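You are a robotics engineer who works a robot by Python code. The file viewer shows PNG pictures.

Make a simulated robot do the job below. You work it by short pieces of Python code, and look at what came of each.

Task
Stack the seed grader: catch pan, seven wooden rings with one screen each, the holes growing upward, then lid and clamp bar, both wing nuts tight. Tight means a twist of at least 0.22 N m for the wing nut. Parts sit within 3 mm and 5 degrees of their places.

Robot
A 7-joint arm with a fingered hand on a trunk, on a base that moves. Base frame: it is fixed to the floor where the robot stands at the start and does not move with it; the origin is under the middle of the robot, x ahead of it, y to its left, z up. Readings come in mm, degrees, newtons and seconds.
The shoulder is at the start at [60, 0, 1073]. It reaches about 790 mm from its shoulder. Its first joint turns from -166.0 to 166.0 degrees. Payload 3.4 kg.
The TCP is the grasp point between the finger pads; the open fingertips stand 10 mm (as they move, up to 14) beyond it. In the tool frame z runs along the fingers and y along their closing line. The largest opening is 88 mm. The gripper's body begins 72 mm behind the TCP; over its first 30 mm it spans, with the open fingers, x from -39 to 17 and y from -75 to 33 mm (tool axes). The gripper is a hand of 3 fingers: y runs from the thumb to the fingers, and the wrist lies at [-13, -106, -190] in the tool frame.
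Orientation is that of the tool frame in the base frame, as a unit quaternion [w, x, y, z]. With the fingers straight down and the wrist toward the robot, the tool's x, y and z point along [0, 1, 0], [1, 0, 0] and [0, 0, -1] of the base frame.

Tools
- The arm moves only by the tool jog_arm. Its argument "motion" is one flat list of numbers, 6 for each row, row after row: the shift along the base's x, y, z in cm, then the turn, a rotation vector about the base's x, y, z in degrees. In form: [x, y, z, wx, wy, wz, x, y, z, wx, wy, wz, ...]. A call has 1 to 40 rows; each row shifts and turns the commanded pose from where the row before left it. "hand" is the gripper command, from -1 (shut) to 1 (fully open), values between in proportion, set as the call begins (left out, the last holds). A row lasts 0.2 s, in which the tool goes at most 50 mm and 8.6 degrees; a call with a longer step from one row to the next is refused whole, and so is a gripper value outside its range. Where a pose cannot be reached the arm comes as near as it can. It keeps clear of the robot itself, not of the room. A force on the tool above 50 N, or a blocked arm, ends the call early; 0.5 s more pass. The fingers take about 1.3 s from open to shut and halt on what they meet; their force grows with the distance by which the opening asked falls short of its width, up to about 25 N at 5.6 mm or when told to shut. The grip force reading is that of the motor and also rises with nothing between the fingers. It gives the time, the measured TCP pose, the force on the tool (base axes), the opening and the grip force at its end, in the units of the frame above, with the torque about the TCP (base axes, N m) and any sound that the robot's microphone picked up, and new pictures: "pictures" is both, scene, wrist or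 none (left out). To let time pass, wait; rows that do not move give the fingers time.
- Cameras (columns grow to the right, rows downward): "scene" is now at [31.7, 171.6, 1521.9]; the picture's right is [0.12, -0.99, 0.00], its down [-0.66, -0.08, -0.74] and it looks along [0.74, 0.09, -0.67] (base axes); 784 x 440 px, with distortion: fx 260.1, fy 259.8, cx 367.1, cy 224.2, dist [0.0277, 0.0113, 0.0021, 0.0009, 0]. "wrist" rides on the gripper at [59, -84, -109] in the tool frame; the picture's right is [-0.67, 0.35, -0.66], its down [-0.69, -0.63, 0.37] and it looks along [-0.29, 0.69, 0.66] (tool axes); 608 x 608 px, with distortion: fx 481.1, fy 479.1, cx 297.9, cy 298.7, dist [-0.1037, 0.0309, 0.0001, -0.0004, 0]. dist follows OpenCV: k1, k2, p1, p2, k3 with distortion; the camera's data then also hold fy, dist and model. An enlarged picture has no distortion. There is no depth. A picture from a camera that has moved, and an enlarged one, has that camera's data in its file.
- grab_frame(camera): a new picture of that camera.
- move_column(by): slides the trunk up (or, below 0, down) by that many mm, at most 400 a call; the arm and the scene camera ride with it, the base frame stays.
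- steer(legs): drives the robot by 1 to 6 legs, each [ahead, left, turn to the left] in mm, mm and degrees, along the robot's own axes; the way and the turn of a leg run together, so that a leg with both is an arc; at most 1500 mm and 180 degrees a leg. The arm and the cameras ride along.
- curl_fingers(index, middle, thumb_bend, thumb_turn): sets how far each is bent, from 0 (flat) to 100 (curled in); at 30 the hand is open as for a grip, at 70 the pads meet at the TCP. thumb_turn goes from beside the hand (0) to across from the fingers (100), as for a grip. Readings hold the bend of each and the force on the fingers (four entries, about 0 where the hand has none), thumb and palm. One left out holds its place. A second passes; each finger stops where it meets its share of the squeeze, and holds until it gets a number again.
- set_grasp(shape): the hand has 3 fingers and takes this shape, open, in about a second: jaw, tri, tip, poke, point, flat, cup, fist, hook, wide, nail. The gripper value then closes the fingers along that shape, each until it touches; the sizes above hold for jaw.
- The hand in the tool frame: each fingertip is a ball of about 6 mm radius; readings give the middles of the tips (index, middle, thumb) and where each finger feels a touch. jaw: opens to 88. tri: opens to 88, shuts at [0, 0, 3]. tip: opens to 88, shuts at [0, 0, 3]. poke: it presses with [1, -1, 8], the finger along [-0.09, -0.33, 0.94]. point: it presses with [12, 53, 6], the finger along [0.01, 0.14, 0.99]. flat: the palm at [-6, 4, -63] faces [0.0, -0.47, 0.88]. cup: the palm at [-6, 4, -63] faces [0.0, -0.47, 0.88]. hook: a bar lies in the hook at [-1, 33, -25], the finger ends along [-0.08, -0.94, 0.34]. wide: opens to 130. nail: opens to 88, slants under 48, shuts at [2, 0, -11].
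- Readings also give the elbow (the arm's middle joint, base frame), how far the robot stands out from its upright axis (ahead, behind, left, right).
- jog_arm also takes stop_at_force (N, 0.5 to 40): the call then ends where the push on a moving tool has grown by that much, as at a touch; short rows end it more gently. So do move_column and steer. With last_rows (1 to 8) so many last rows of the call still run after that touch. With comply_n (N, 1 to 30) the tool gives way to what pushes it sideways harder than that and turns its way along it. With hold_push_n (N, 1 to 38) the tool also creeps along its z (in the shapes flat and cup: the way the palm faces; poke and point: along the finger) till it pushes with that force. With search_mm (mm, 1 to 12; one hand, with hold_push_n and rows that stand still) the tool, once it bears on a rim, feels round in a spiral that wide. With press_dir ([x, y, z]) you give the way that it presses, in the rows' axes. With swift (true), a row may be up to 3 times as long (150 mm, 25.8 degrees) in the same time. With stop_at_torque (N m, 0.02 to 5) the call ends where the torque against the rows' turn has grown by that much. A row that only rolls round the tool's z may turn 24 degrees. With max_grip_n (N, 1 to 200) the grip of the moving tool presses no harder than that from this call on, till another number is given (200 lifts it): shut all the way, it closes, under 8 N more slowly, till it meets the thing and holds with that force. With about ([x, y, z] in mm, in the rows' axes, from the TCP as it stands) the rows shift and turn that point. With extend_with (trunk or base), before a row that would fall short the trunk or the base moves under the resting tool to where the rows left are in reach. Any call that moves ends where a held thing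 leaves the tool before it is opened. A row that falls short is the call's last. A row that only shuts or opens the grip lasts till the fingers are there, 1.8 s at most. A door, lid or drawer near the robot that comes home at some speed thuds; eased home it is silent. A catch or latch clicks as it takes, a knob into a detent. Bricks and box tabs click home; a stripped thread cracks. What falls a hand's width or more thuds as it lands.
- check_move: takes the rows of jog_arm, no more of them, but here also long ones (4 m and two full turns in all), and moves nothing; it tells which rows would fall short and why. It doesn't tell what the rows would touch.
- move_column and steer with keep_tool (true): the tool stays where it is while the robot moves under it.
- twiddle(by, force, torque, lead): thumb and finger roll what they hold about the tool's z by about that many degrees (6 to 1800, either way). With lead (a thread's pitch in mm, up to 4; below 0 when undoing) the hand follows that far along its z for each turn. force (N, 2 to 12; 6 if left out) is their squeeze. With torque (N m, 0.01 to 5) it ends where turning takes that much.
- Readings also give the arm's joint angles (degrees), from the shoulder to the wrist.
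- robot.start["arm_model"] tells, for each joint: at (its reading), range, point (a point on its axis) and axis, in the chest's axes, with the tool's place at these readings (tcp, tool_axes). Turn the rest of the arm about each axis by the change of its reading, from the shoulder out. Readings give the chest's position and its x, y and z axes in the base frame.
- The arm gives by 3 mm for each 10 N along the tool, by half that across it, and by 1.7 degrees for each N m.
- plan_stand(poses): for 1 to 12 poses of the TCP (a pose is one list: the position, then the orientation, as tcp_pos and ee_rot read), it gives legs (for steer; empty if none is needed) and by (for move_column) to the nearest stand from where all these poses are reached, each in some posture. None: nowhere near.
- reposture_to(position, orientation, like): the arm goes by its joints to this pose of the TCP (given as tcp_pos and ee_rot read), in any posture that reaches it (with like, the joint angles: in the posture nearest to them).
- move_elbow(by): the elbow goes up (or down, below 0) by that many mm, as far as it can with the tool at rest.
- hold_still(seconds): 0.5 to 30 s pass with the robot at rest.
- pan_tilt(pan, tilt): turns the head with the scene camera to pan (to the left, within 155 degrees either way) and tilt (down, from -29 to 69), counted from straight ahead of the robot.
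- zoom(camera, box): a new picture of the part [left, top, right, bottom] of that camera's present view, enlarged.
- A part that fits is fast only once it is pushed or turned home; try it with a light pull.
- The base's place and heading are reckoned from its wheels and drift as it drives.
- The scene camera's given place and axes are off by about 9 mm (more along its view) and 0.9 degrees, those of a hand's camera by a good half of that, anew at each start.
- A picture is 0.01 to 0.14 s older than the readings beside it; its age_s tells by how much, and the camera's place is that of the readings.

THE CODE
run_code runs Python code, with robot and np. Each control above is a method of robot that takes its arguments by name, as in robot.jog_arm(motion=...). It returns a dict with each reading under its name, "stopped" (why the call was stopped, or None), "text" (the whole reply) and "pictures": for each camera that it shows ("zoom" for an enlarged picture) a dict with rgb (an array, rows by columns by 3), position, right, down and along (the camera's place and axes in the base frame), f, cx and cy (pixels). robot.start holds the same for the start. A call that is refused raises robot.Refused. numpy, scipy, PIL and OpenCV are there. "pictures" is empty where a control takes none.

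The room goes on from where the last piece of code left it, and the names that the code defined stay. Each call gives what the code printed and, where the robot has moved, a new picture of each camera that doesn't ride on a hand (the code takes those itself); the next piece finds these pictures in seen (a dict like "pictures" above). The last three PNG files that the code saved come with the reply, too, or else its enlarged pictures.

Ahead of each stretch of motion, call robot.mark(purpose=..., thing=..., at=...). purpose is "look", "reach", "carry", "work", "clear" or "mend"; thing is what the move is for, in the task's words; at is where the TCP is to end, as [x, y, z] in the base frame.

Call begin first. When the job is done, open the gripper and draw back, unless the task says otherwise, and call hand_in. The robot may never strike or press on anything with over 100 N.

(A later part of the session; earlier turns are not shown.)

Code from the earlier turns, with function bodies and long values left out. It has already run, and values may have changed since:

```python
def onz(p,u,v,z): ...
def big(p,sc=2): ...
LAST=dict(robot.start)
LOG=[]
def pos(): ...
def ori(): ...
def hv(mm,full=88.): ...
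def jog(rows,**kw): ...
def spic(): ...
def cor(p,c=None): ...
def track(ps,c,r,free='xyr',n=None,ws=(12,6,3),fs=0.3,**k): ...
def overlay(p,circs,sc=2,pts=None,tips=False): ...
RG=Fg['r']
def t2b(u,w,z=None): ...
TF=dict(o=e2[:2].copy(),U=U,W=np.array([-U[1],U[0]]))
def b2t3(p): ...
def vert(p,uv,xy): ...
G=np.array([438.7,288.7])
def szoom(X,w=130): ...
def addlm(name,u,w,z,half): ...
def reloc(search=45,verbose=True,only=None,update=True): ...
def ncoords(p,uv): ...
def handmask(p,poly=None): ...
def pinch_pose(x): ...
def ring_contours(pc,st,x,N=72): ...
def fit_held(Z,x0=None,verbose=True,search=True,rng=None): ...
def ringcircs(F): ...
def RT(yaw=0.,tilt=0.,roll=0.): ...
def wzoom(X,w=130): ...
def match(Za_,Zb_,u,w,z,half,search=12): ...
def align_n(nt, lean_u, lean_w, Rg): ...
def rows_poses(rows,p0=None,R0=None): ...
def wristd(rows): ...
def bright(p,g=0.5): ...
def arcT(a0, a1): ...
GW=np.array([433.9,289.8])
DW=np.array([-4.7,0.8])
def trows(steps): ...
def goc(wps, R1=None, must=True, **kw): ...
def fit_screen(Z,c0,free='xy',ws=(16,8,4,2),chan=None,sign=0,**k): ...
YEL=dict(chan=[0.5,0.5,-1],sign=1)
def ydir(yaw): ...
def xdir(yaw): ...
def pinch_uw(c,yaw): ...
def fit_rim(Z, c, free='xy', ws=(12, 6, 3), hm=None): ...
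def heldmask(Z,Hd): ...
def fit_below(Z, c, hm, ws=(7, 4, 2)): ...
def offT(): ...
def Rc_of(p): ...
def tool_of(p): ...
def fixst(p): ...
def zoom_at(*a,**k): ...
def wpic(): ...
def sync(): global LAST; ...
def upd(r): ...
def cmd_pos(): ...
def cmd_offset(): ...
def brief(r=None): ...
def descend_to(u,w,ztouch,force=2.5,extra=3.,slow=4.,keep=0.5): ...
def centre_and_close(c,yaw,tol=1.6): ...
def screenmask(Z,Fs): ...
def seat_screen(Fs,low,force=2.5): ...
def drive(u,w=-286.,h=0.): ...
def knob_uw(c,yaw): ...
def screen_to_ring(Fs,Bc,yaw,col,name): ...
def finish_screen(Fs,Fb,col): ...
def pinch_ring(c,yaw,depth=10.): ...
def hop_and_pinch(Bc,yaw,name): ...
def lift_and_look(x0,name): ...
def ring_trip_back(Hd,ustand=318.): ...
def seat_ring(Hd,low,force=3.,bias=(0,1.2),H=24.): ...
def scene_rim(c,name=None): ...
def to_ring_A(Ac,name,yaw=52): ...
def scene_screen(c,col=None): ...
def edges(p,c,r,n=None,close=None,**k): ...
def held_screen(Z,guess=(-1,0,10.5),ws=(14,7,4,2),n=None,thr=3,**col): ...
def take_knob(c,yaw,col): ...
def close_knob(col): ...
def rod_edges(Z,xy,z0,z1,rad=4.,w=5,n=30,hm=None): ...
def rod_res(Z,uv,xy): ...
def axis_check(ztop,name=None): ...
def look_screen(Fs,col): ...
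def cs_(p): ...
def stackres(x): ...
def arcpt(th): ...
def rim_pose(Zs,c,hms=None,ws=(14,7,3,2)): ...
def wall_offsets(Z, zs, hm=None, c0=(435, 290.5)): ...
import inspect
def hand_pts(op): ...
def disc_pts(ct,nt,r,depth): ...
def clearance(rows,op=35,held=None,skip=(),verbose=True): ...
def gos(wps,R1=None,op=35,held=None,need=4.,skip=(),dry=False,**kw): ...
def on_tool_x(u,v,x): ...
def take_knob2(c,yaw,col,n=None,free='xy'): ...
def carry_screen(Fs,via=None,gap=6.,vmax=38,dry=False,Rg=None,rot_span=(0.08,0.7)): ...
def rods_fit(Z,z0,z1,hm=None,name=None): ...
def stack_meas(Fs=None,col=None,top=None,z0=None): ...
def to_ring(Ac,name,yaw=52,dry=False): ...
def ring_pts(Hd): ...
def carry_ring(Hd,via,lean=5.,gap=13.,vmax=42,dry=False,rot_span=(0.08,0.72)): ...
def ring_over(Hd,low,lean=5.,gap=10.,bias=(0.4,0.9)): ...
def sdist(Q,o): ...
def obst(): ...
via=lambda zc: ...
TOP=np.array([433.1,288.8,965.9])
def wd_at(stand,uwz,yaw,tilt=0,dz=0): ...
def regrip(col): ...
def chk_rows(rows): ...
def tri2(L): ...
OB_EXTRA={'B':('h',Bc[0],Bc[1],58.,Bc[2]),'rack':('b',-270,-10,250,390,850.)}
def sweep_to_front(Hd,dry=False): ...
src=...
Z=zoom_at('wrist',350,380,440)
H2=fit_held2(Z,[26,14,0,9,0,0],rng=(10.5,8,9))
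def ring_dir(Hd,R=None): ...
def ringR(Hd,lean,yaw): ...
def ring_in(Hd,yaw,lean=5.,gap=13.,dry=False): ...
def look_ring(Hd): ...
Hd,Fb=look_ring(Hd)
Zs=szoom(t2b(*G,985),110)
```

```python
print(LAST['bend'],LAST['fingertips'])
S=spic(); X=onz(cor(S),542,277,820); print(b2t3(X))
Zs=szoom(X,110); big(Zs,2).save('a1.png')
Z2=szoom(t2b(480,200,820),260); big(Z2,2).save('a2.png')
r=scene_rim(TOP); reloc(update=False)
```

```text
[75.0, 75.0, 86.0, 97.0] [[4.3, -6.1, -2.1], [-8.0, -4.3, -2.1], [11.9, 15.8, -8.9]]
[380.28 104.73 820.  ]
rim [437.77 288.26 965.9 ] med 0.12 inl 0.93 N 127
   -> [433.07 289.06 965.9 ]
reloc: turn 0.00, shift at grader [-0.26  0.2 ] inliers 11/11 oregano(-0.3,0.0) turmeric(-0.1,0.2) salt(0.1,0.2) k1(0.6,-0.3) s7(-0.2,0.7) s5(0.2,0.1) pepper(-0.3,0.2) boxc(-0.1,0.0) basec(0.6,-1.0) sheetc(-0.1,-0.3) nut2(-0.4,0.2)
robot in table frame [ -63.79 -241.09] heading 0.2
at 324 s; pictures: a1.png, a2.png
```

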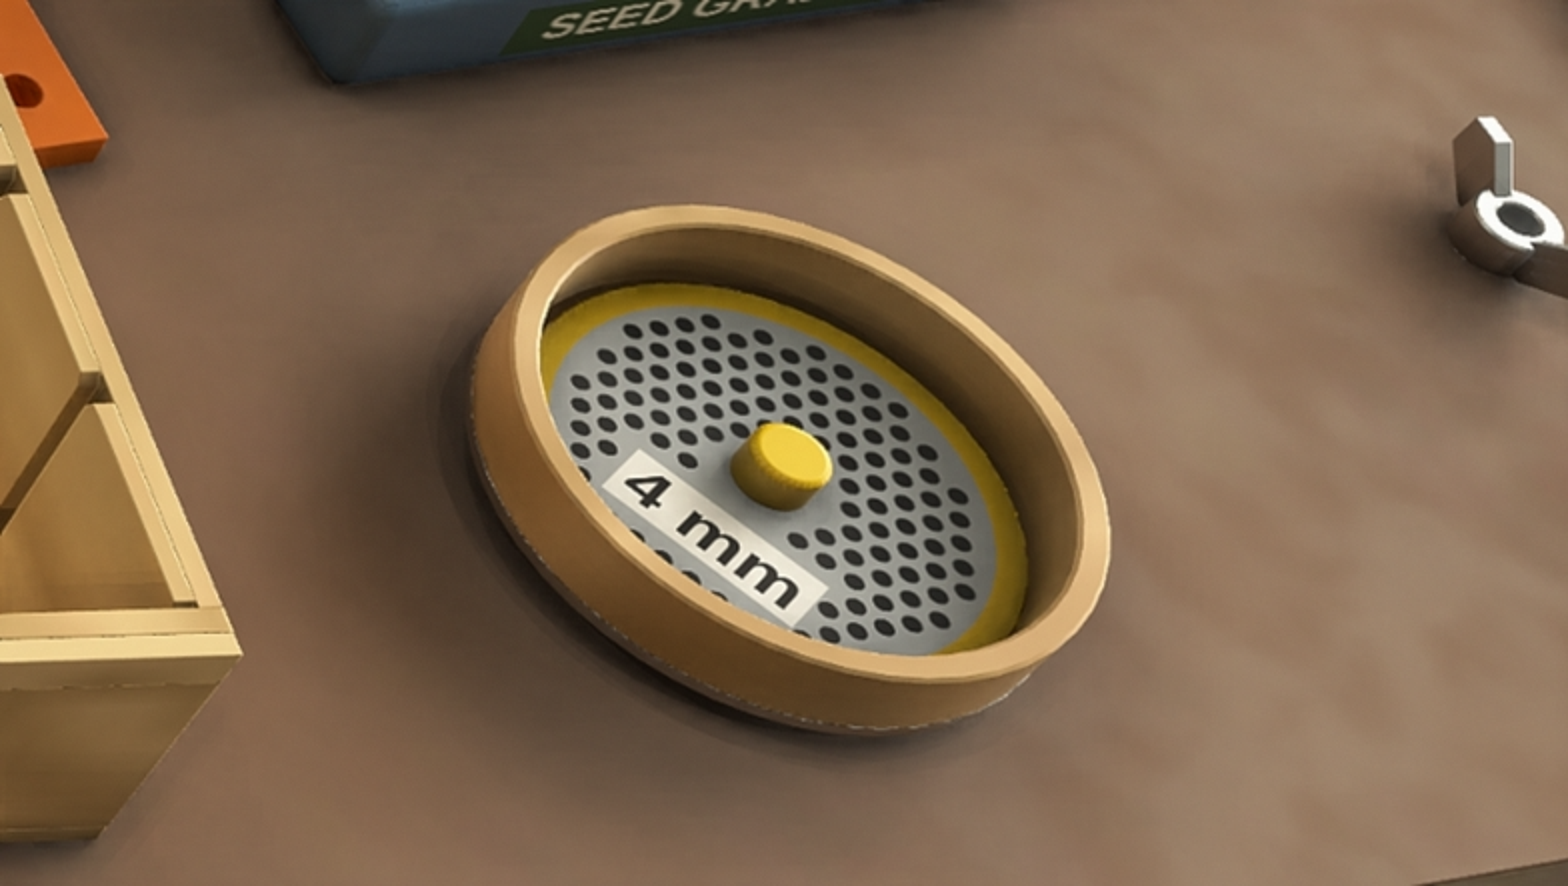

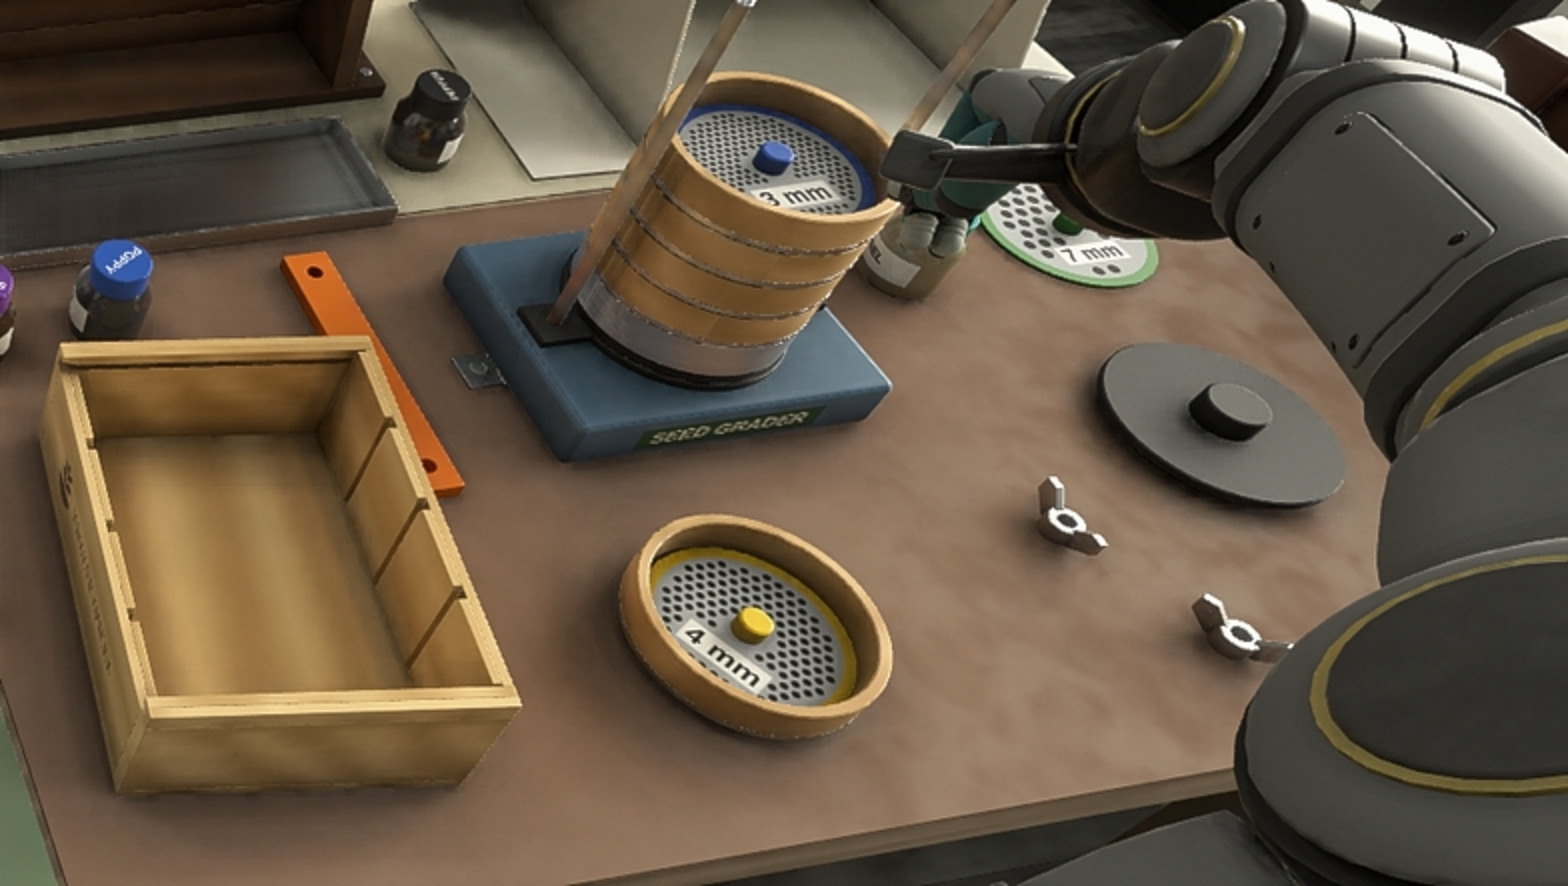

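```python
prev=None
for l in LOG:
    if l['grasp_force']>18 and 'touch' in l:
        f=np.array(l['fingertips']); 
        try: t=np.array(l['touch'],float); yw=np.degrees(np.arctan2(t[0,1]-t[1,1],t[0,0]-t[1,0]))
        except Exception: yw=np.nan
        d=0 if prev is None else np.linalg.norm(np.array(l['tcp_pos'])-prev['tcp_pos'])
        print('%.1f'%l['time_s'],'moved %.0f'%d,'thumb x %.1f'%f[2,0],'idx y %.1f mid y %.1f th y %.1f'%(f[0,1],f[1,1],f[2,1]),'touch yaw %.0f'%yw,l['bend'],[l['finger forces'][i] for i in (0,1,4)],np.round(l['joint angles'][:3]),l['robot x, y, heading'][:2])
    prev=l
```

```text
37.0 moved 0 thumb x 0.0 idx y 5.4 mid y 4.5 th y -7.2 touch yaw -3 [70.0, 70.0, 69.0, 100.0] [16.3, 6.0, 22.6] [144. -70. 124.] [0.3, 1.1]
38.6 moved 43 thumb x -1.9 idx y 5.5 mid y 8.4 th y -6.4 touch yaw -3 [69.0, 68.0, 68.0, 100.0] [17.7, 9.8, 26.7] [141. -66. 120.] [0.3, 1.1]
40.6 moved 0 thumb x 0.9 idx y 5.5 mid y 6.1 th y -6.3 touch yaw 9 [69.0, 70.0, 68.0, 100.0] [18.2, 8.8, 26.3] [141. -66. 120.] [0.3, 1.1]
44.6 moved 0 thumb x 0.5 idx y 6.0 mid y 6.1 th y -7.7 touch yaw 4 [69.0, 70.0, 69.0, 100.0] [16.7, 9.5, 25.5] [141. -66. 120.] [0.3, 1.1]
48.0 moved 270 thumb x -0.5 idx y 5.4 mid y 6.8 th y -6.2 touch yaw -6 [70.0, 69.0, 69.0, 100.0] [15.2, 10.5, 25.5] [ 68. -44.  58.] [0.3, 1.1]
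55.3 moved 1443 thumb x 0.5 idx y 5.8 mid y 5.6 th y -7.5 touch yaw -0 [70.0, 70.0, 69.0, 100.0] [15.6, 9.8, 25.0] [ 75. -53.  62.] [-817.8, -847.5]
66.3 moved 1771 thumb x -1.5 idx y 4.2 mid y 5.6 th y -6.4 touch yaw 1 [70.0, 70.0, 69.0, 100.0] [15.5, 10.2, 25.5] [ 75. -53.  62.] [970.2, -1726.3]
67.9 moved 0 thumb x -1.5 idx y 4.2 mid y 5.6 th y -6.4 touch yaw -0 [70.0, 70.0, 69.0, 100.0] [15.3, 10.2, 25.3] [ 75. -53.  62.] [970.1, -1726.4]
75.6 moved 790 thumb x 0.5 idx y 4.2 mid y 5.6 th y -5.8 touch yaw 4 [70.0, 70.0, 69.0, 100.0] [15.6, 9.6, 24.9] [ 75. -53.  62.] [1636.5, -902.6]
77.3 moved 1 thumb x 0.5 idx y 4.2 mid y 5.8 th y -5.8 touch yaw 6 [71.0, 70.0, 69.0, 100.0] [14.9, 10.4, 24.9] [ 75. -53.  62.] [1636.6, -902.8]
78.7 moved 137 thumb x 0.5 idx y 4.2 mid y 5.8 th y -5.8 touch yaw 4 [71.0, 70.0, 69.0, 100.0] [14.8, 10.4, 24.7] [ 75. -53.  62.] [1574.4, -790.0]
80.7 moved 49 thumb x 0.5 idx y 4.2 mid y 5.8 th y -5.8 touch yaw 1 [71.0, 70.0, 69.0, 100.0] [14.5, 10.4, 24.5] [ 86. -45.  68.] [1574.5, -790.1]
83.8 moved 162 thumb x 0.5 idx y 4.2 mid y 5.8 th y -5.8 touch yaw 2 [71.0, 70.0, 69.0, 100.0] [14.3, 10.1, 24.4] [150. -48. 119.] [1574.5, -790.1]
86.6 moved 28 thumb x 0.5 idx y 2.9 mid y 4.9 th y -5.8 touch yaw 0 [71.0, 71.0, 69.0, 100.0] [12.6, 10.1, 25.2] [150. -57. 120.] [1574.5, -790.1]
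111.0 moved 0 thumb x 0.5 idx y 4.5 mid y 2.8 th y -9.3 touch yaw 2 [71.0, 71.0, 67.0, 100.0] [15.3, 9.7, 24.4] [ 82. -71. 114.] [1574.5, -790.1]
112.7 moved 31 thumb x 0.5 idx y 4.5 mid y 2.8 th y -7.8 touch yaw 12 [70.0, 71.0, 67.0, 100.0] [15.6, 9.8, 25.4] [ 81. -68. 111.] [1574.5, -790.1]
118.0 moved 638 thumb x 0.3 idx y 3.5 mid y 2.8 th y -7.8 touch yaw 0 [70.0, 71.0, 67.0, 100.0] [13.5, 11.1, 24.6] [141. -48. 110.] [1574.5, -790.1]
119.7 moved 7 thumb x 0.3 idx y 3.5 mid y 2.8 th y -7.8 touch yaw 6 [70.0, 71.0, 67.0, 100.0] [13.5, 11.3, 24.8] [142. -48. 111.] [1574.5, -790.1]
121.9 moved 15 thumb x 0.7 idx y 3.5 mid y 2.1 th y -9.4 touch yaw 8 [70.0, 71.0, 67.0, 100.0] [14.2, 11.9, 25.8] [143. -50. 113.] [1574.5, -790.1]
123.6 moved 5 thumb x 0.7 idx y 3.5 mid y 2.1 th y -9.4 touch yaw 5 [70.0, 71.0, 67.0, 100.0] [14.0, 11.7, 25.0] [143. -51. 113.] [1574.5, -790.1]
124.2 moved 3 thumb x 0.7 idx y 3.5 mid y 2.1 th y -9.4 touch yaw 7 [70.0, 71.0, 67.0, 100.0] [13.9, 11.9, 24.9] [143. -51. 113.] [1574.5, -790.1]
169.1 moved 0 thumb x 0.2 idx y 6.3 mid y 5.7 th y -6.1 touch yaw 8 [70.0, 70.0, 70.0, 100.0] [15.5, 7.0, 22.7] [117. -60. 121.] [1214.1, -1133.4]
170.7 moved 34 thumb x 0.2 idx y 6.1 mid y 5.9 th y -6.1 touch yaw 6 [70.0, 70.0, 70.0, 100.0] [16.1, 8.9, 24.9] [115. -57. 117.] [1214.1, -1133.4]
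174.0 moved 380 thumb x 0.7 idx y 6.2 mid y 4.8 th y -5.4 touch yaw 9 [70.0, 70.0, 70.0, 100.0] [16.0, 8.9, 24.2] [117. -27.  84.] [1214.1, -1133.4]
176.9 moved 490 thumb x 0.7 idx y 6.2 mid y 4.8 th y -5.4 touch yaw 7 [70.0, 70.0, 70.0, 100.0] [16.4, 9.1, 24.7] [117. -27.  84.] [1570.6, -799.6]
179.0 moved 98 thumb x 0.7 idx y 6.1 mid y 5.9 th y -5.4 touch yaw 2 [69.0, 70.0, 70.0, 100.0] [16.4, 10.6, 25.3] [142. -40. 112.] [1570.4, -799.7]
181.4 moved 25 thumb x 0.7 idx y 6.1 mid y 5.9 th y -5.4 touch yaw 5 [70.0, 70.0, 70.0, 100.0] [15.9, 9.9, 24.5] [145. -44. 115.] [1570.4, -799.7]
189.8 moved 0 thumb x -1.0 idx y 5.0 mid y 6.2 th y -7.0 touch yaw 0 [67.0, 70.0, 70.0, 100.0] [17.5, 7.1, 24.3] [ 87. -64. 128.] [1570.4, -799.7]
191.4 moved 34 thumb x -0.9 idx y 5.0 mid y 6.0 th y -7.2 touch yaw -1 [68.0, 70.0, 70.0, 100.0] [17.3, 8.9, 26.1] [ 85. -61. 124.] [1570.4, -799.7]
196.7 moved 647 thumb x 0.4 idx y 5.0 mid y 6.9 th y -7.1 touch yaw -5 [68.0, 70.0, 70.0, 100.0] [16.8, 8.8, 25.5] [51. 21. 32.] [1570.4, -799.7]
199.7 moved 24 thumb x 1.2 idx y 4.2 mid y 4.9 th y -6.4 touch yaw 3 [68.0, 70.0, 70.0, 100.0] [16.7, 8.7, 25.3] [53. 24. 34.] [1570.4, -799.7]
252.1 moved 2 thumb x 0.0 idx y 4.8 mid y 7.1 th y -6.3 touch yaw -4 [69.0, 70.0, 70.0, 100.0] [17.6, 7.8, 25.3] [-64.  53.  -8.] [1570.4, -799.7]
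253.7 moved 34 thumb x -1.1 idx y 5.0 mid y 7.4 th y -5.8 touch yaw -7 [68.0, 69.0, 71.0, 100.0] [16.2, 9.0, 25.2] [-65.  48.  -9.] [1570.4, -799.7]
259.9 moved 652 thumb x 3.6 idx y 5.5 mid y 4.9 th y -5.7 touch yaw 9 [67.0, 71.0, 70.0, 100.0] [18.7, 6.0, 24.6] [-93. -55. -93.] [1570.4, -799.7]
261.0 moved 12 thumb x 1.6 idx y 5.5 mid y 4.9 th y -5.7 touch yaw 7 [67.0, 71.0, 70.0, 100.0] [17.7, 7.4, 25.2] [-96. -51. -94.] [1570.4, -799.7]
263.3 moved 16 thumb x -0.7 idx y 6.0 mid y 6.2 th y -5.8 touch yaw -4 [68.0, 70.0, 70.0, 100.0] [17.0, 7.8, 24.3] [-97. -51. -98.] [1570.4, -799.7]
265.1 moved 7 thumb x -0.7 idx y 6.0 mid y 6.2 th y -5.8 touch yaw -1 [68.0, 70.0, 70.0, 100.0] [17.1, 8.3, 24.5] [-96. -52. -98.] [1570.4, -799.7]
266.9 moved 5 thumb x -1.5 idx y 2.3 mid y 4.4 th y -3.8 touch yaw 1 [70.0, 71.0, 72.0, 100.0] [15.0, 7.3, 22.8] [-97. -51. -99.] [1570.4, -799.7]
314.4 moved 0 thumb x 1.0 idx y 5.3 mid y 7.2 th y -5.5 touch yaw -4 [70.0, 69.0, 70.0, 100.0] [15.1, 9.9, 24.0] [-29.  46.   2.] [1266.4, -1027.3]
316.2 moved 35 thumb x 1.0 idx y 5.3 mid y 5.8 th y -5.5 touch yaw 1 [70.0, 69.0, 70.0, 100.0] [16.5, 9.5, 24.7] [-30.  42.   0.] [1266.4, -1027.3]
323.0 moved 802 thumb x 7.3 idx y 5.3 mid y 0.4 th y -6.2 touch yaw 21 [70.0, 72.0, 70.0, 98.0] [15.3, 6.5, 20.8] [ -86.  -36. -131.] [1266.4, -1027.3]
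at 324 s; pictures: none, as the robot has not moved
```

```python
c5=scene_rim((378,108,829.7),'a1.png')
Zs=szoom(t2b(c5[0]-DW[0],c5[1],815),110); F=track([Zs],t2b(c5[0]-DW[0],c5[1]-DW[1],811.7),RG,free='xy',ws=(6,3,2),**YEL); print(b2t3(F['c'])+np.r_[DW,0],F['med'],F['N'])
yaw=-40; pu=pinch_uw(c5,yaw)
robot.mark(purpose='mend',thing='wooden ring 5 with the 4 mm screen (fallen on the table)',at=[float(x) for x in t2b(*pu,c5[2]-6)])
upd(robot.curl_fingers(index=50,middle=50)); print(LAST['bend'],LAST['fingertips'])
```

```text
rim [382.33 105.72 829.7 ] med 0.28 inl 0.74 N 46
   -> [377.63 106.52 829.7 ]
[377.99 106.23 811.7 ] 0.2347263405716158 42
[73.0, 51.0, 85.0, 98.0] [[4.9, 1.6, -0.4], [-10.7, 27.1, 3.0], [11.6, 21.5, -12.0]]
at 326 s; pictures: scene, a1.png
```

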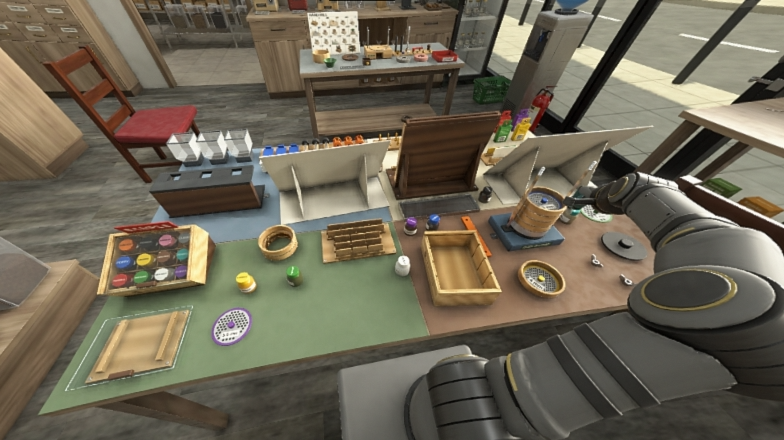

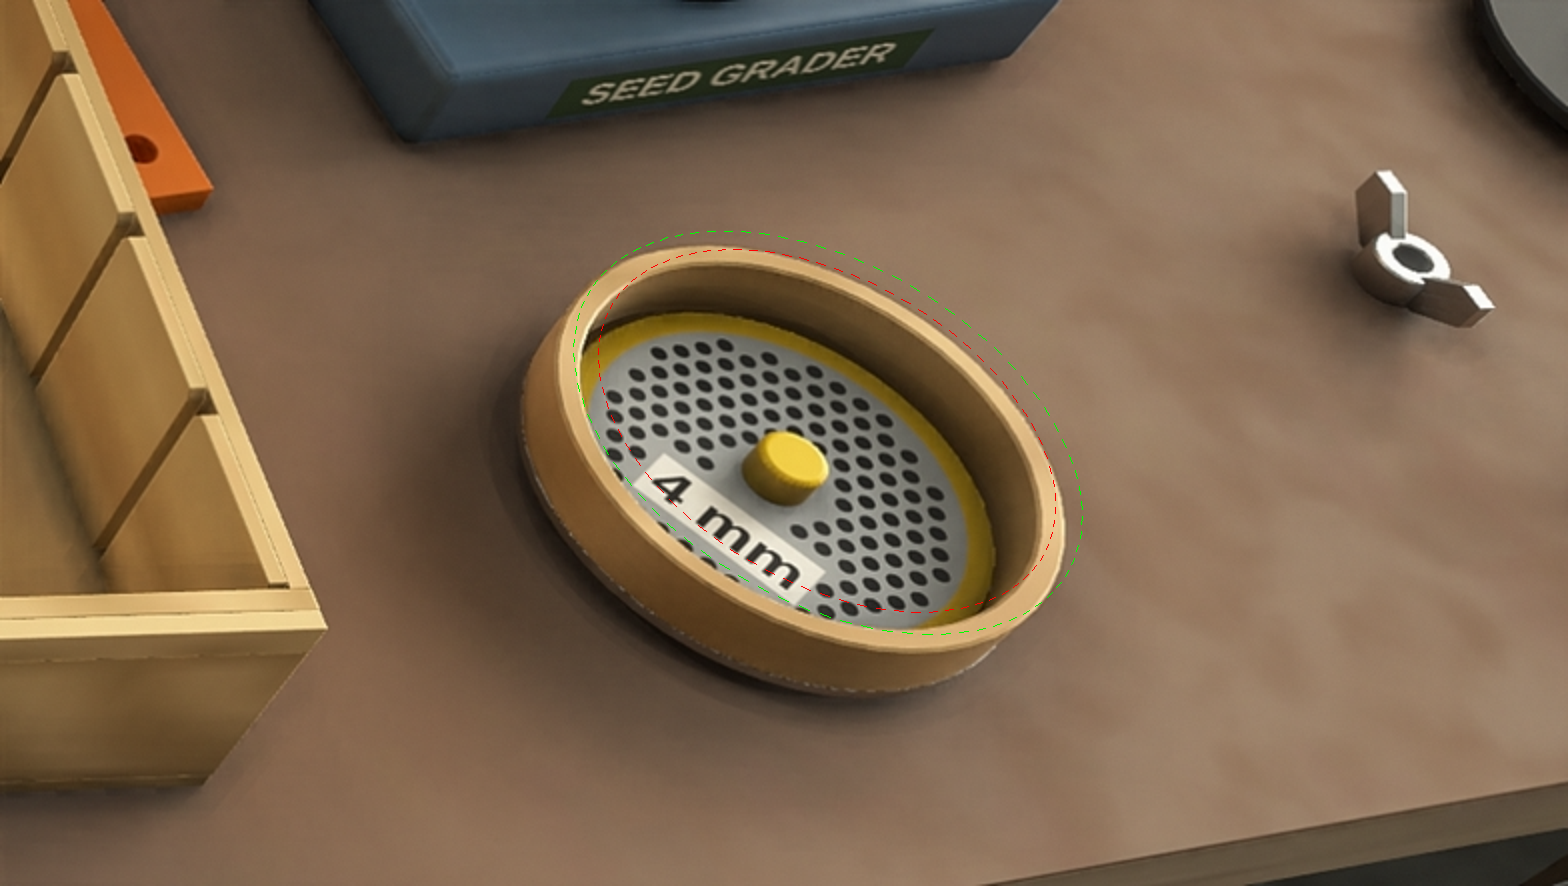

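```python
c5=scene_rim((371.5,100,829.7),'a1.png')
F=track([Zs],t2b(c5[0]-DW[0],c5[1]-DW[1],811.7),RG,free='xy',ws=(6,3,2),**YEL); print(b2t3(F['c'])+np.r_[DW,0],F['med'],F['N'])
upd(robot.curl_fingers(index=50,thumb_bend=50,thumb_turn=92)); print(LAST['bend'],LAST['fingertips'])
```

```text
rim [375.12 102.29 829.7 ] med 0.09 inl 0.99 N 167
   -> [370.42 103.09 829.7 ]
[370.9  101.89 811.7 ] 0.1053025649997121 113
[50.0, 51.0, 51.0, 94.0] [[5.2, 27.9, 4.1], [-10.2, 27.4, 3.5], [8.6, -28.9, 2.7]]
at 327 s; pictures: scene, a1.png
```

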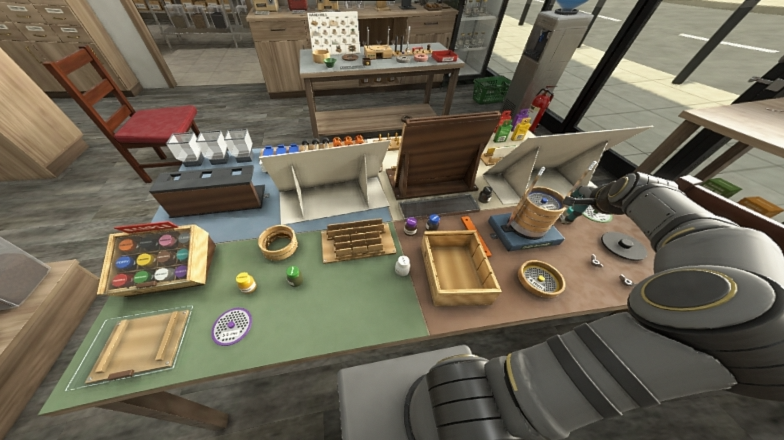

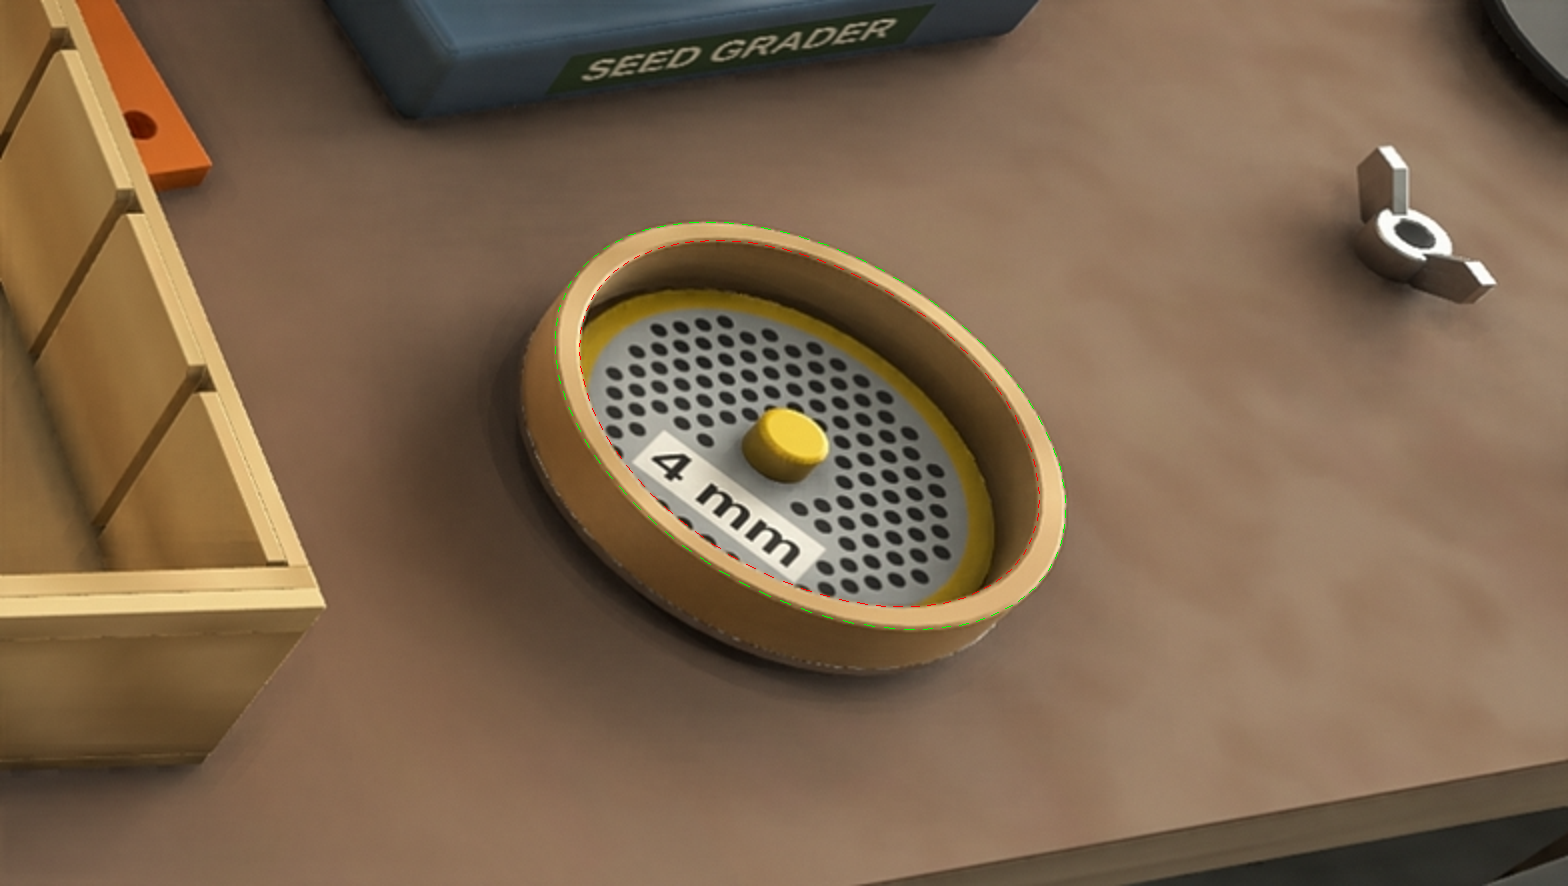

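```python
def pinch_uw(c,yaw): return np.asarray(c)[:2]-54.6*ydir(yaw)-0.8*xdir(yaw)
yaw=-34; pu=pinch_uw(c5,yaw); OB_EXTRA['r5']=('h',c5[0],c5[1],58.,829.7)
wps=[t2b(pu[0]+15,pu[1]+20,950),t2b(*pu,880),t2b(*pu,c5[2]-8.8+2.8+0.7)]
gos(wps,RT(yaw,-7),op=28,need=1.,vmax=32,acc=7,blend=[40,25],rot_span=(0,0.6),hand=hv(28,130)); brief(); print(LAST['shape'],LAST['bend'],LAST['fingertips'])
Z=zoom_at('wrist',320,300,400); F=fit_rim(Z,t2b(*c5),ws=(10,5,2),hm=handmask(Z)); k=ori().T@(F['c']-pos()); print('ring in tool',k)
overlay(Z,[F,(F['c'],57.8)],tips=True).save('a1.png')
```

```text
clearance (13 rows): r5 7.6 (row 11, pt 16)
t 330.0 tcp [342.5  59.5 826.1] cmd-true [-2.2 -2.2 -1.8] F [-0.1  0.5  1. ] open 26.2 grip 0.2 [0.0, 0.1, 0.0] q [-72, -49, -138, 113, -33, -5, -18] 
wide [57.0, 57.0, 58.0, 100.0] [[5.9, 19.7, 4.0], [-9.8, 20.3, 4.4], [-0.2, -20.2, 2.3]]
rim [369.49 101.81 829.7 ] med 0.13 inl 1.00 N 76
ring in tool [ 1.23 50.26  2.6 ]
at 330 s; pictures: scene, a1.png
```

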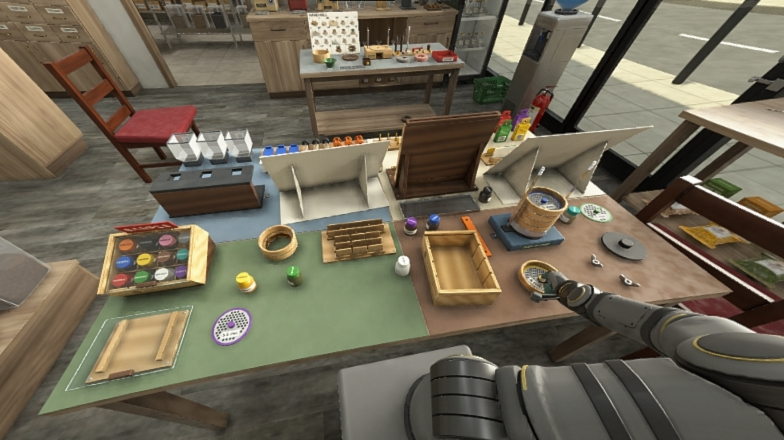

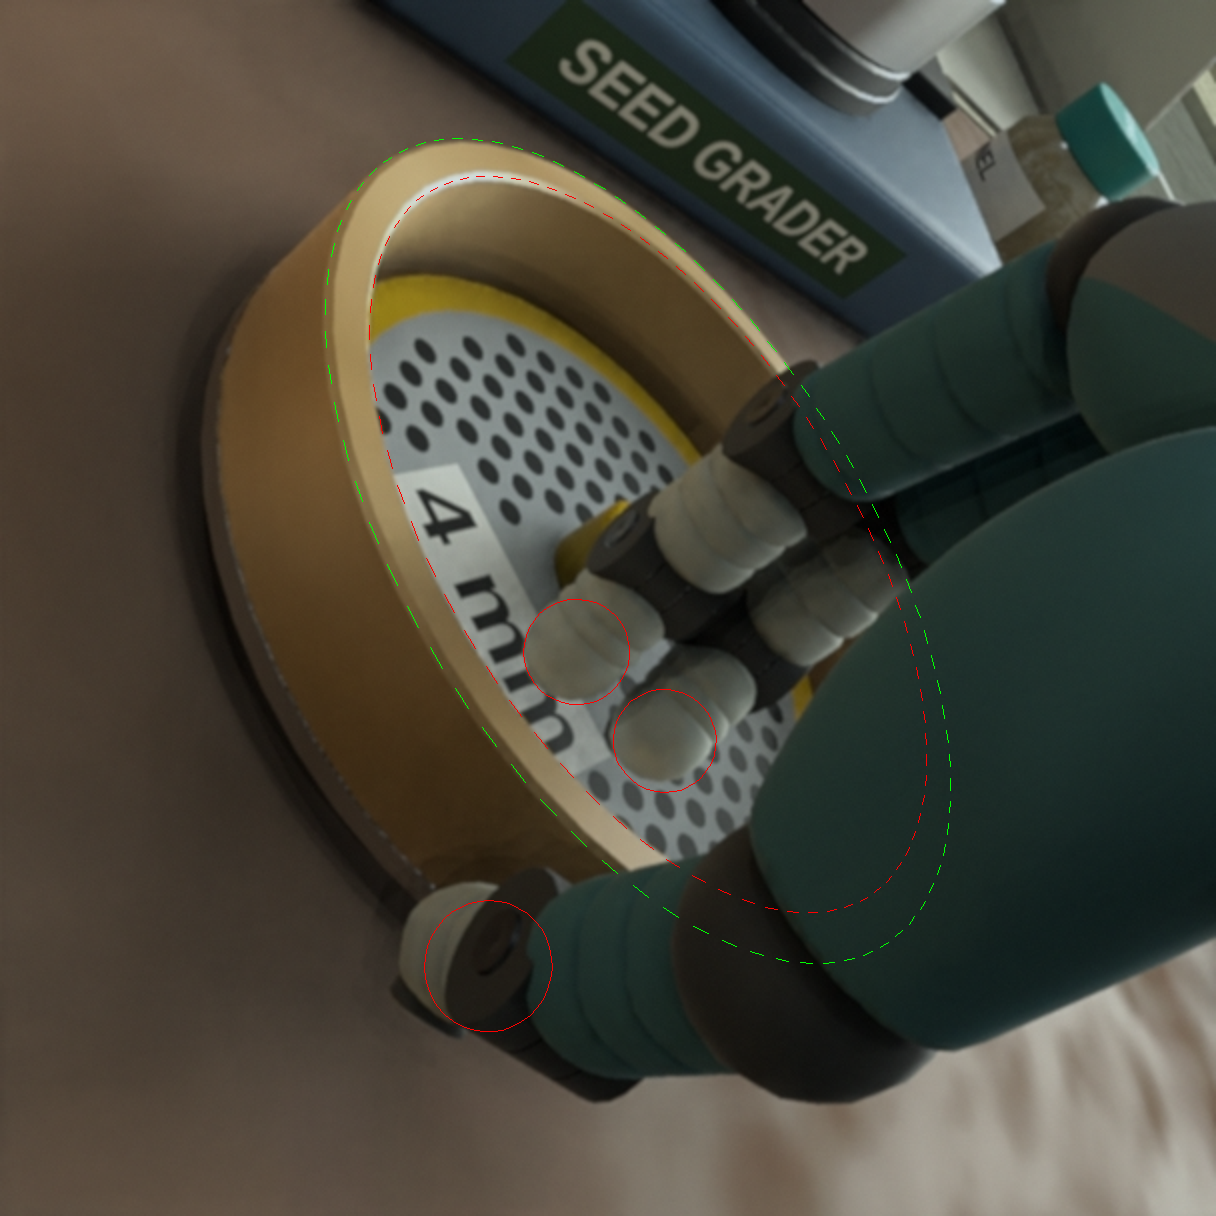

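```python
y=ydir(yaw); jog(trows([(-y[0]*1.2,-y[1]*1.2,-1.2),(-y[0]*0.8,-y[1]*0.8,-0.9)])); brief()
Z=zoom_at('wrist',320,300,400); F=fit_rim(Z,F['c'],ws=(6,3,2),hm=handmask(Z)); k=ori().T@(F['c']-pos()); print('ring in tool',k)
if abs(k[1]-55)<3 and k[2]<1.8:
    jog([[0]*6]*2,hand=-1,max_grip_n=200); brief()
    del OB_EXTRA['r5']
    Hd=lift_and_look([0,12,1,9,0,0],'wooden ring 5 with the 4 mm screen'); print(LAST['fingertips'])
```

```text
t 330.8 tcp [339.2  56.  823.2] cmd-true [-0.2 -0.4 -0.9] F [0.3 0.6 0.3] open 26.2 grip 0.1 [0.0, 0.0, 0.0] q [-72, -49, -139, 114, -33, -6, -18] 
rim [370.19 102.03 829.7 ] med 0.16 inl 1.00 N 62
ring in tool [-0.05 55.82  0.38]
t 332.4 tcp [339.2  55.8 823. ] cmd-true [-0.1 -0.2 -0.9] F [ 0.  -1.  -0.7] open 0.1 grip 24.8 [16.3, 7.2, 24.4] q [-72, -49, -139, 114, -33, -6, -18] 
   >> mean force: [-0.11, 0.18, 0.0] / touch: [[6.4, 2.2, 2.7], [-9.2, 2.3, 3.1], [-0.6, -3.5, 3.0]]
t 334.0 tcp [337.8  54.9 857.1] cmd-true [ 1.5  0.7 -0.2] F [-0.4  0.3 -0.5] open 0.1 grip 25.1 [17.4, 10.9, 26.9] q [-67, -44, -132, 116, -33, -1, -17] 
   >> touch: [[4.5, 1.0, 2.7], [-7.1, 3.8, 2.1], [0.5, -3.0, 2.9]]
held: yaw -7.6 tilt 16.7 roll -1.0 depth 10.8 slack 0.1 0.0 | table c [363.37 104.6  855.56] lean u,w [4.46 8.63] med 0.18 N 171
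[[4.6, 4.9, 4.4], [-7.6, 6.5, 4.1], [0.3, -5.6, 2.1]]
at 334 s; pictures: scene, a1.png
```

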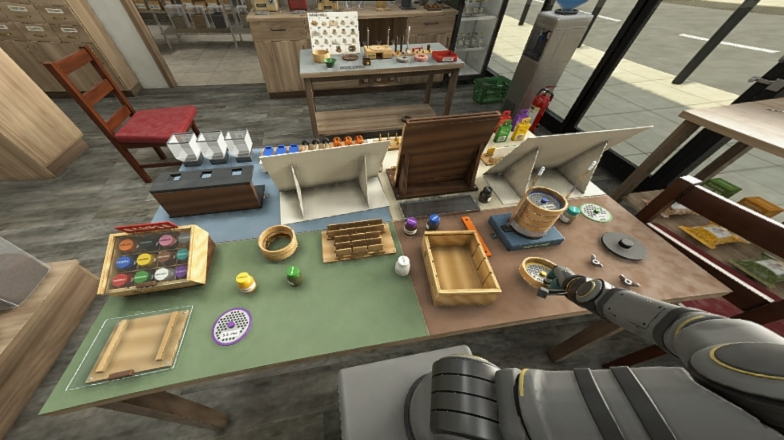

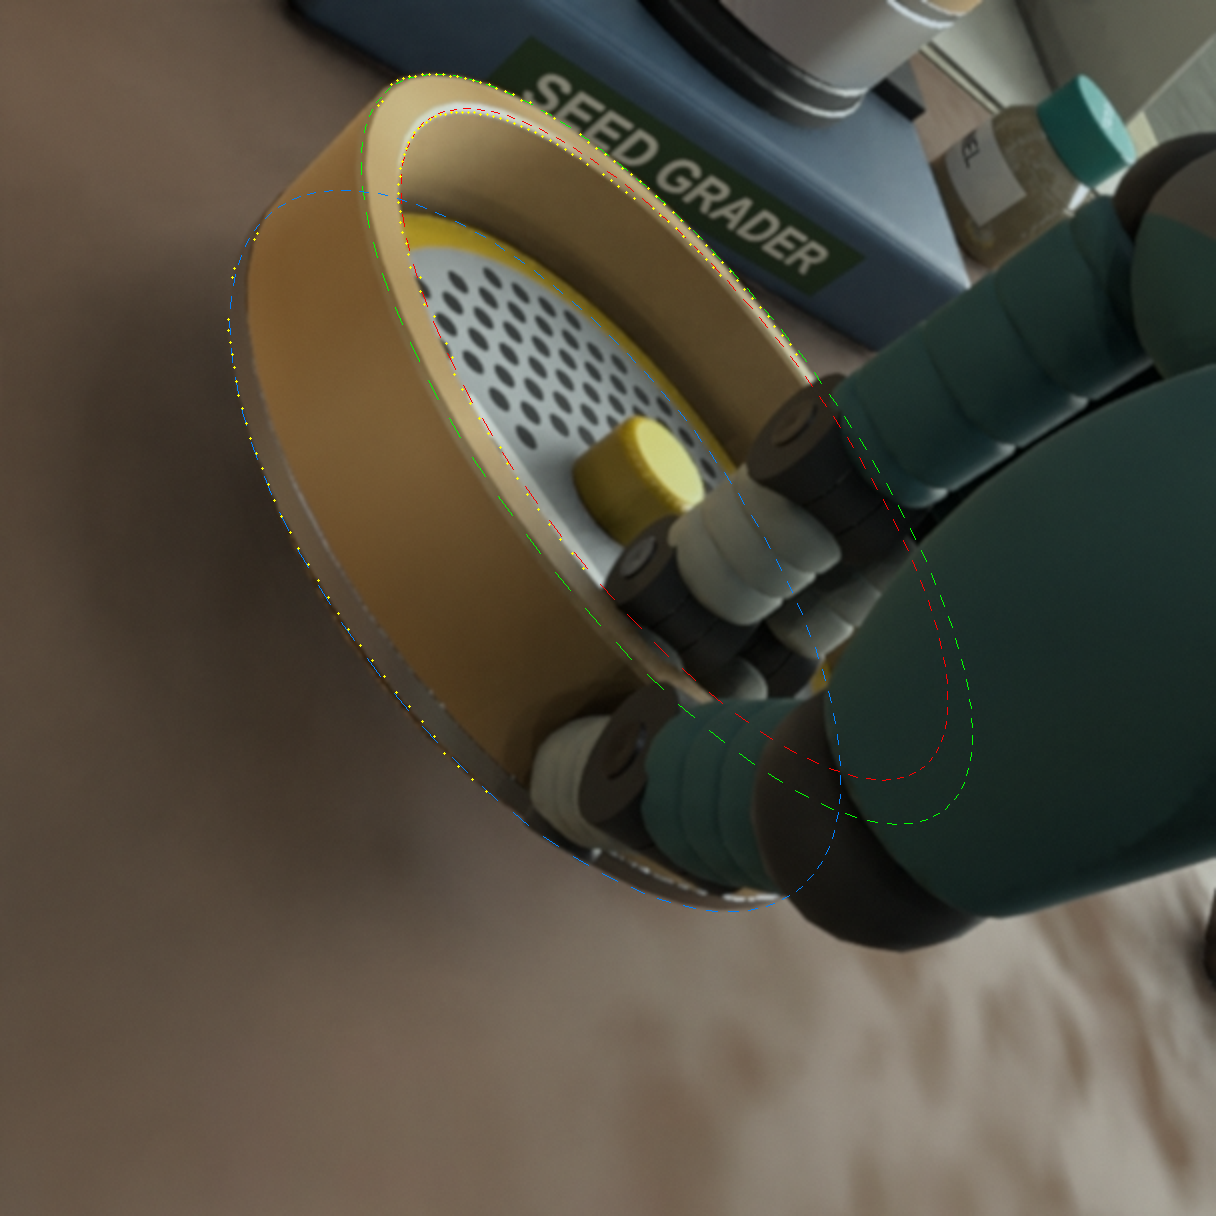

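```python
def to_front(Hd,yaw,via,dry=False,vmax=26):
    R1=ringR(Hd,5.,yaw); zc=TOP[2]+29+26; fr=t2b(GW[0],205,zc)-R1@Hd['ct']; tp=b2t3(fr)
    wps=[t2b(*v) for v in via(tp)]+[fr]
    return gos(wps,R1,op=4,held=ring_pts(Hd),need=10,vmax=vmax,acc=5,blend=40,rot_span=(0.05,0.9),dry=dry)
p=b2t3(pos())
to_front(Hd,-40,lambda tp:[(p[0]+30,p[1]+25,tp[2]-15)]); brief(); print(LAST['fingertips'])
Z=zoom_at('wrist',310,320,400); Hd=fit_held2(Z,Hd['x'],rng=(9,6,4)); overlay(bright(Z,.7),ringcircs(Hd),pts=Hd['pts']).save('a1.png')
```

```text
clearance (14 rows): stack 17.1 (row 10, pt 145)
t 337.2 tcp [ 404.5  159.4 1019. ] cmd-true [-1.2 -0.9 -1.3] F [-0.2  0.7 -0.2] open 0.1 grip 25.1 [0.0, 0.0, 0.1] q [-82, -38, -128, 88, -29, 20, -2] 
   >> heard: thud, thud
[[4.6, -7.0, -0.7], [-7.3, -5.0, -1.6], [13.5, 12.9, -6.9]]
held: yaw -17.1 tilt 23.0 roll 1.1 depth 9.7 slack 0.3 0.1 | table c [ 427.28  210.46 1015.49] lean u,w [8.71 7.73] med 0.24 N 77
at 337 s; pictures: scene, a1.png
```

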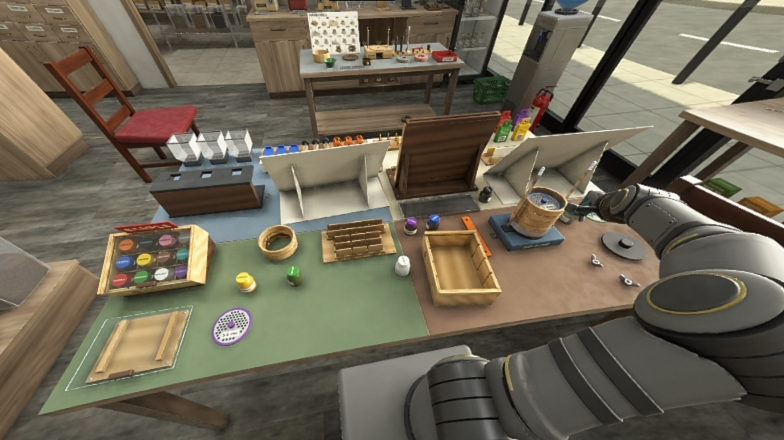

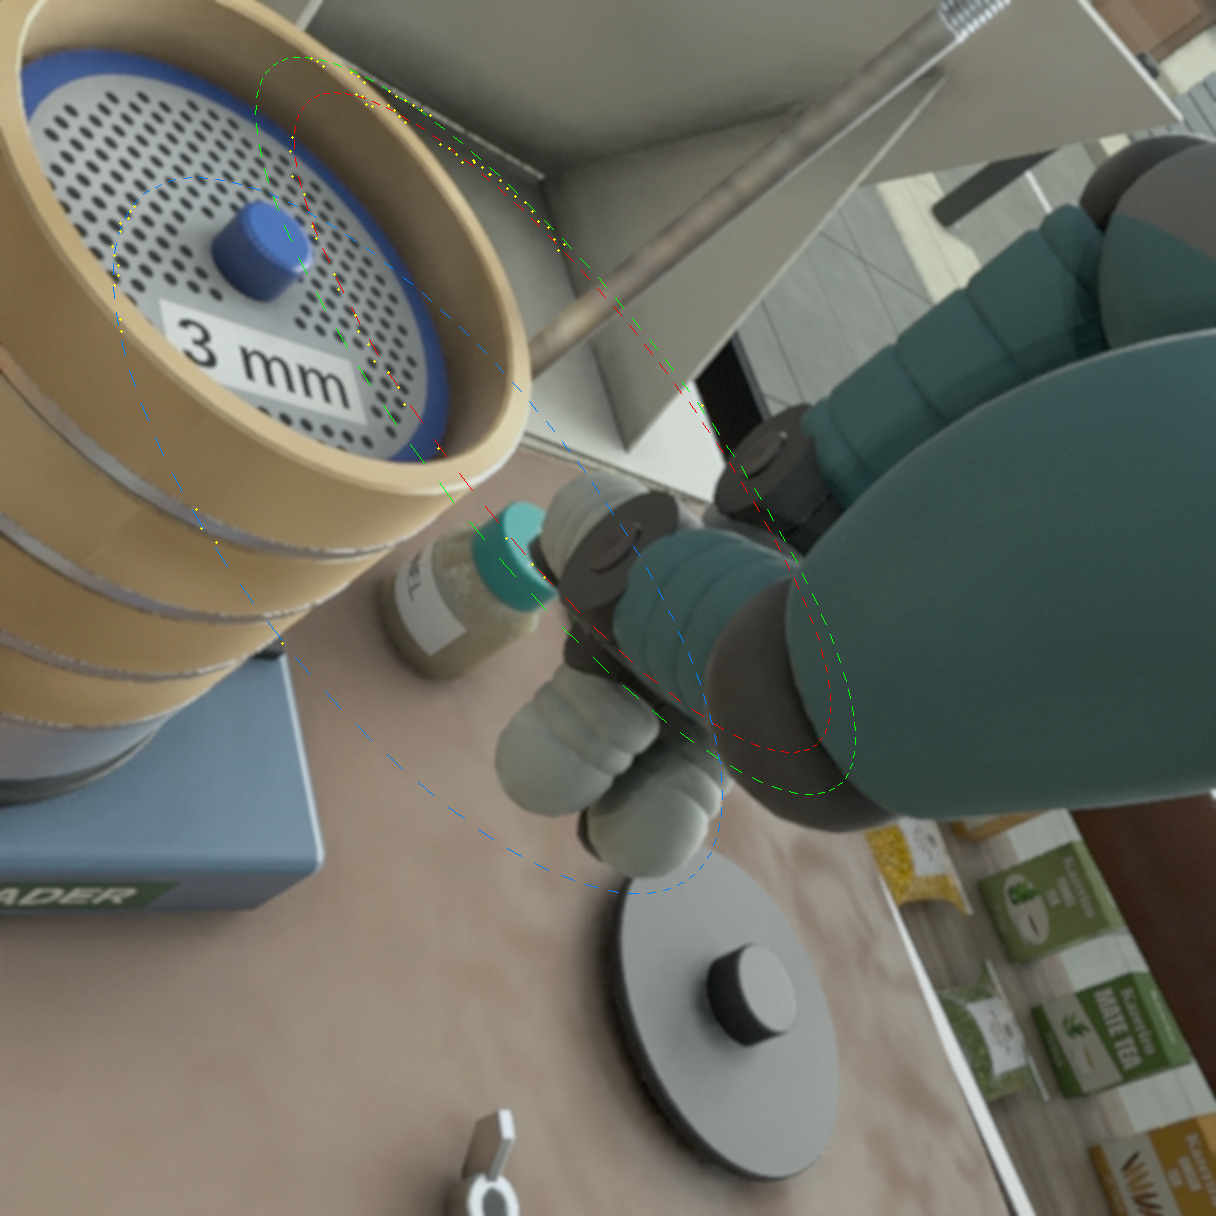

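```python
print(LAST['text'])
S=spic(); big(S,2).save('a1.png')
Z=zoom_at('scene',560,310,260); big(bright(Z,.7),2).save('a2.png')
big(wpic(),2).save('a3.png')
```

```text
time_s: 337.2
tcp_pos: [1331.4, -414.9, 1018.8]
ee_rot: [-0.009, -0.031, 0.994, 0.1]
contact_force: [-0.6, 0.4, -0.2]
torque: [0.0, 0.01, 0.01]
grip_width: 0.1
grasp_force: 25.1
shape: wide
bend: [75.0, 75.0, 85.0, 95.0]
finger forces: [0.0, 0.0, 0.1, 0.1, 0.1, 0.0]
fingertips: [[4.6, -7.0, -0.7], [-7.3, -5.0, -1.6], [13.5, 12.9, -6.9]]
joint angles: [-81.9, -38.2, -128.3, 88.5, -29.1, 20.3, -2.0]
elbow: [1349.9, -855.8, 1266.0]
joints allow a turn about the tool's z of: [10.0, -70.0]
trunk travel left (down, up): [-550.0, 40.0]
robot x, y, heading: [1266.4, -1027.3, 133.6]
stands out: [423.0, 276.0, 267.0, 498.0]
chest position: [1267.2, -1025.6, 1075.5]
chest axes: [[-0.6938, 0.7202, 0.0005], [-0.7202, -0.6938, 0.0003], [0.0006, -0.0002, 1.0]]
head pan, tilt: [-9.9, 47.9]
heard: thud, thud
at 338 s; pictures: a1.png, a2.png, a3.png
```

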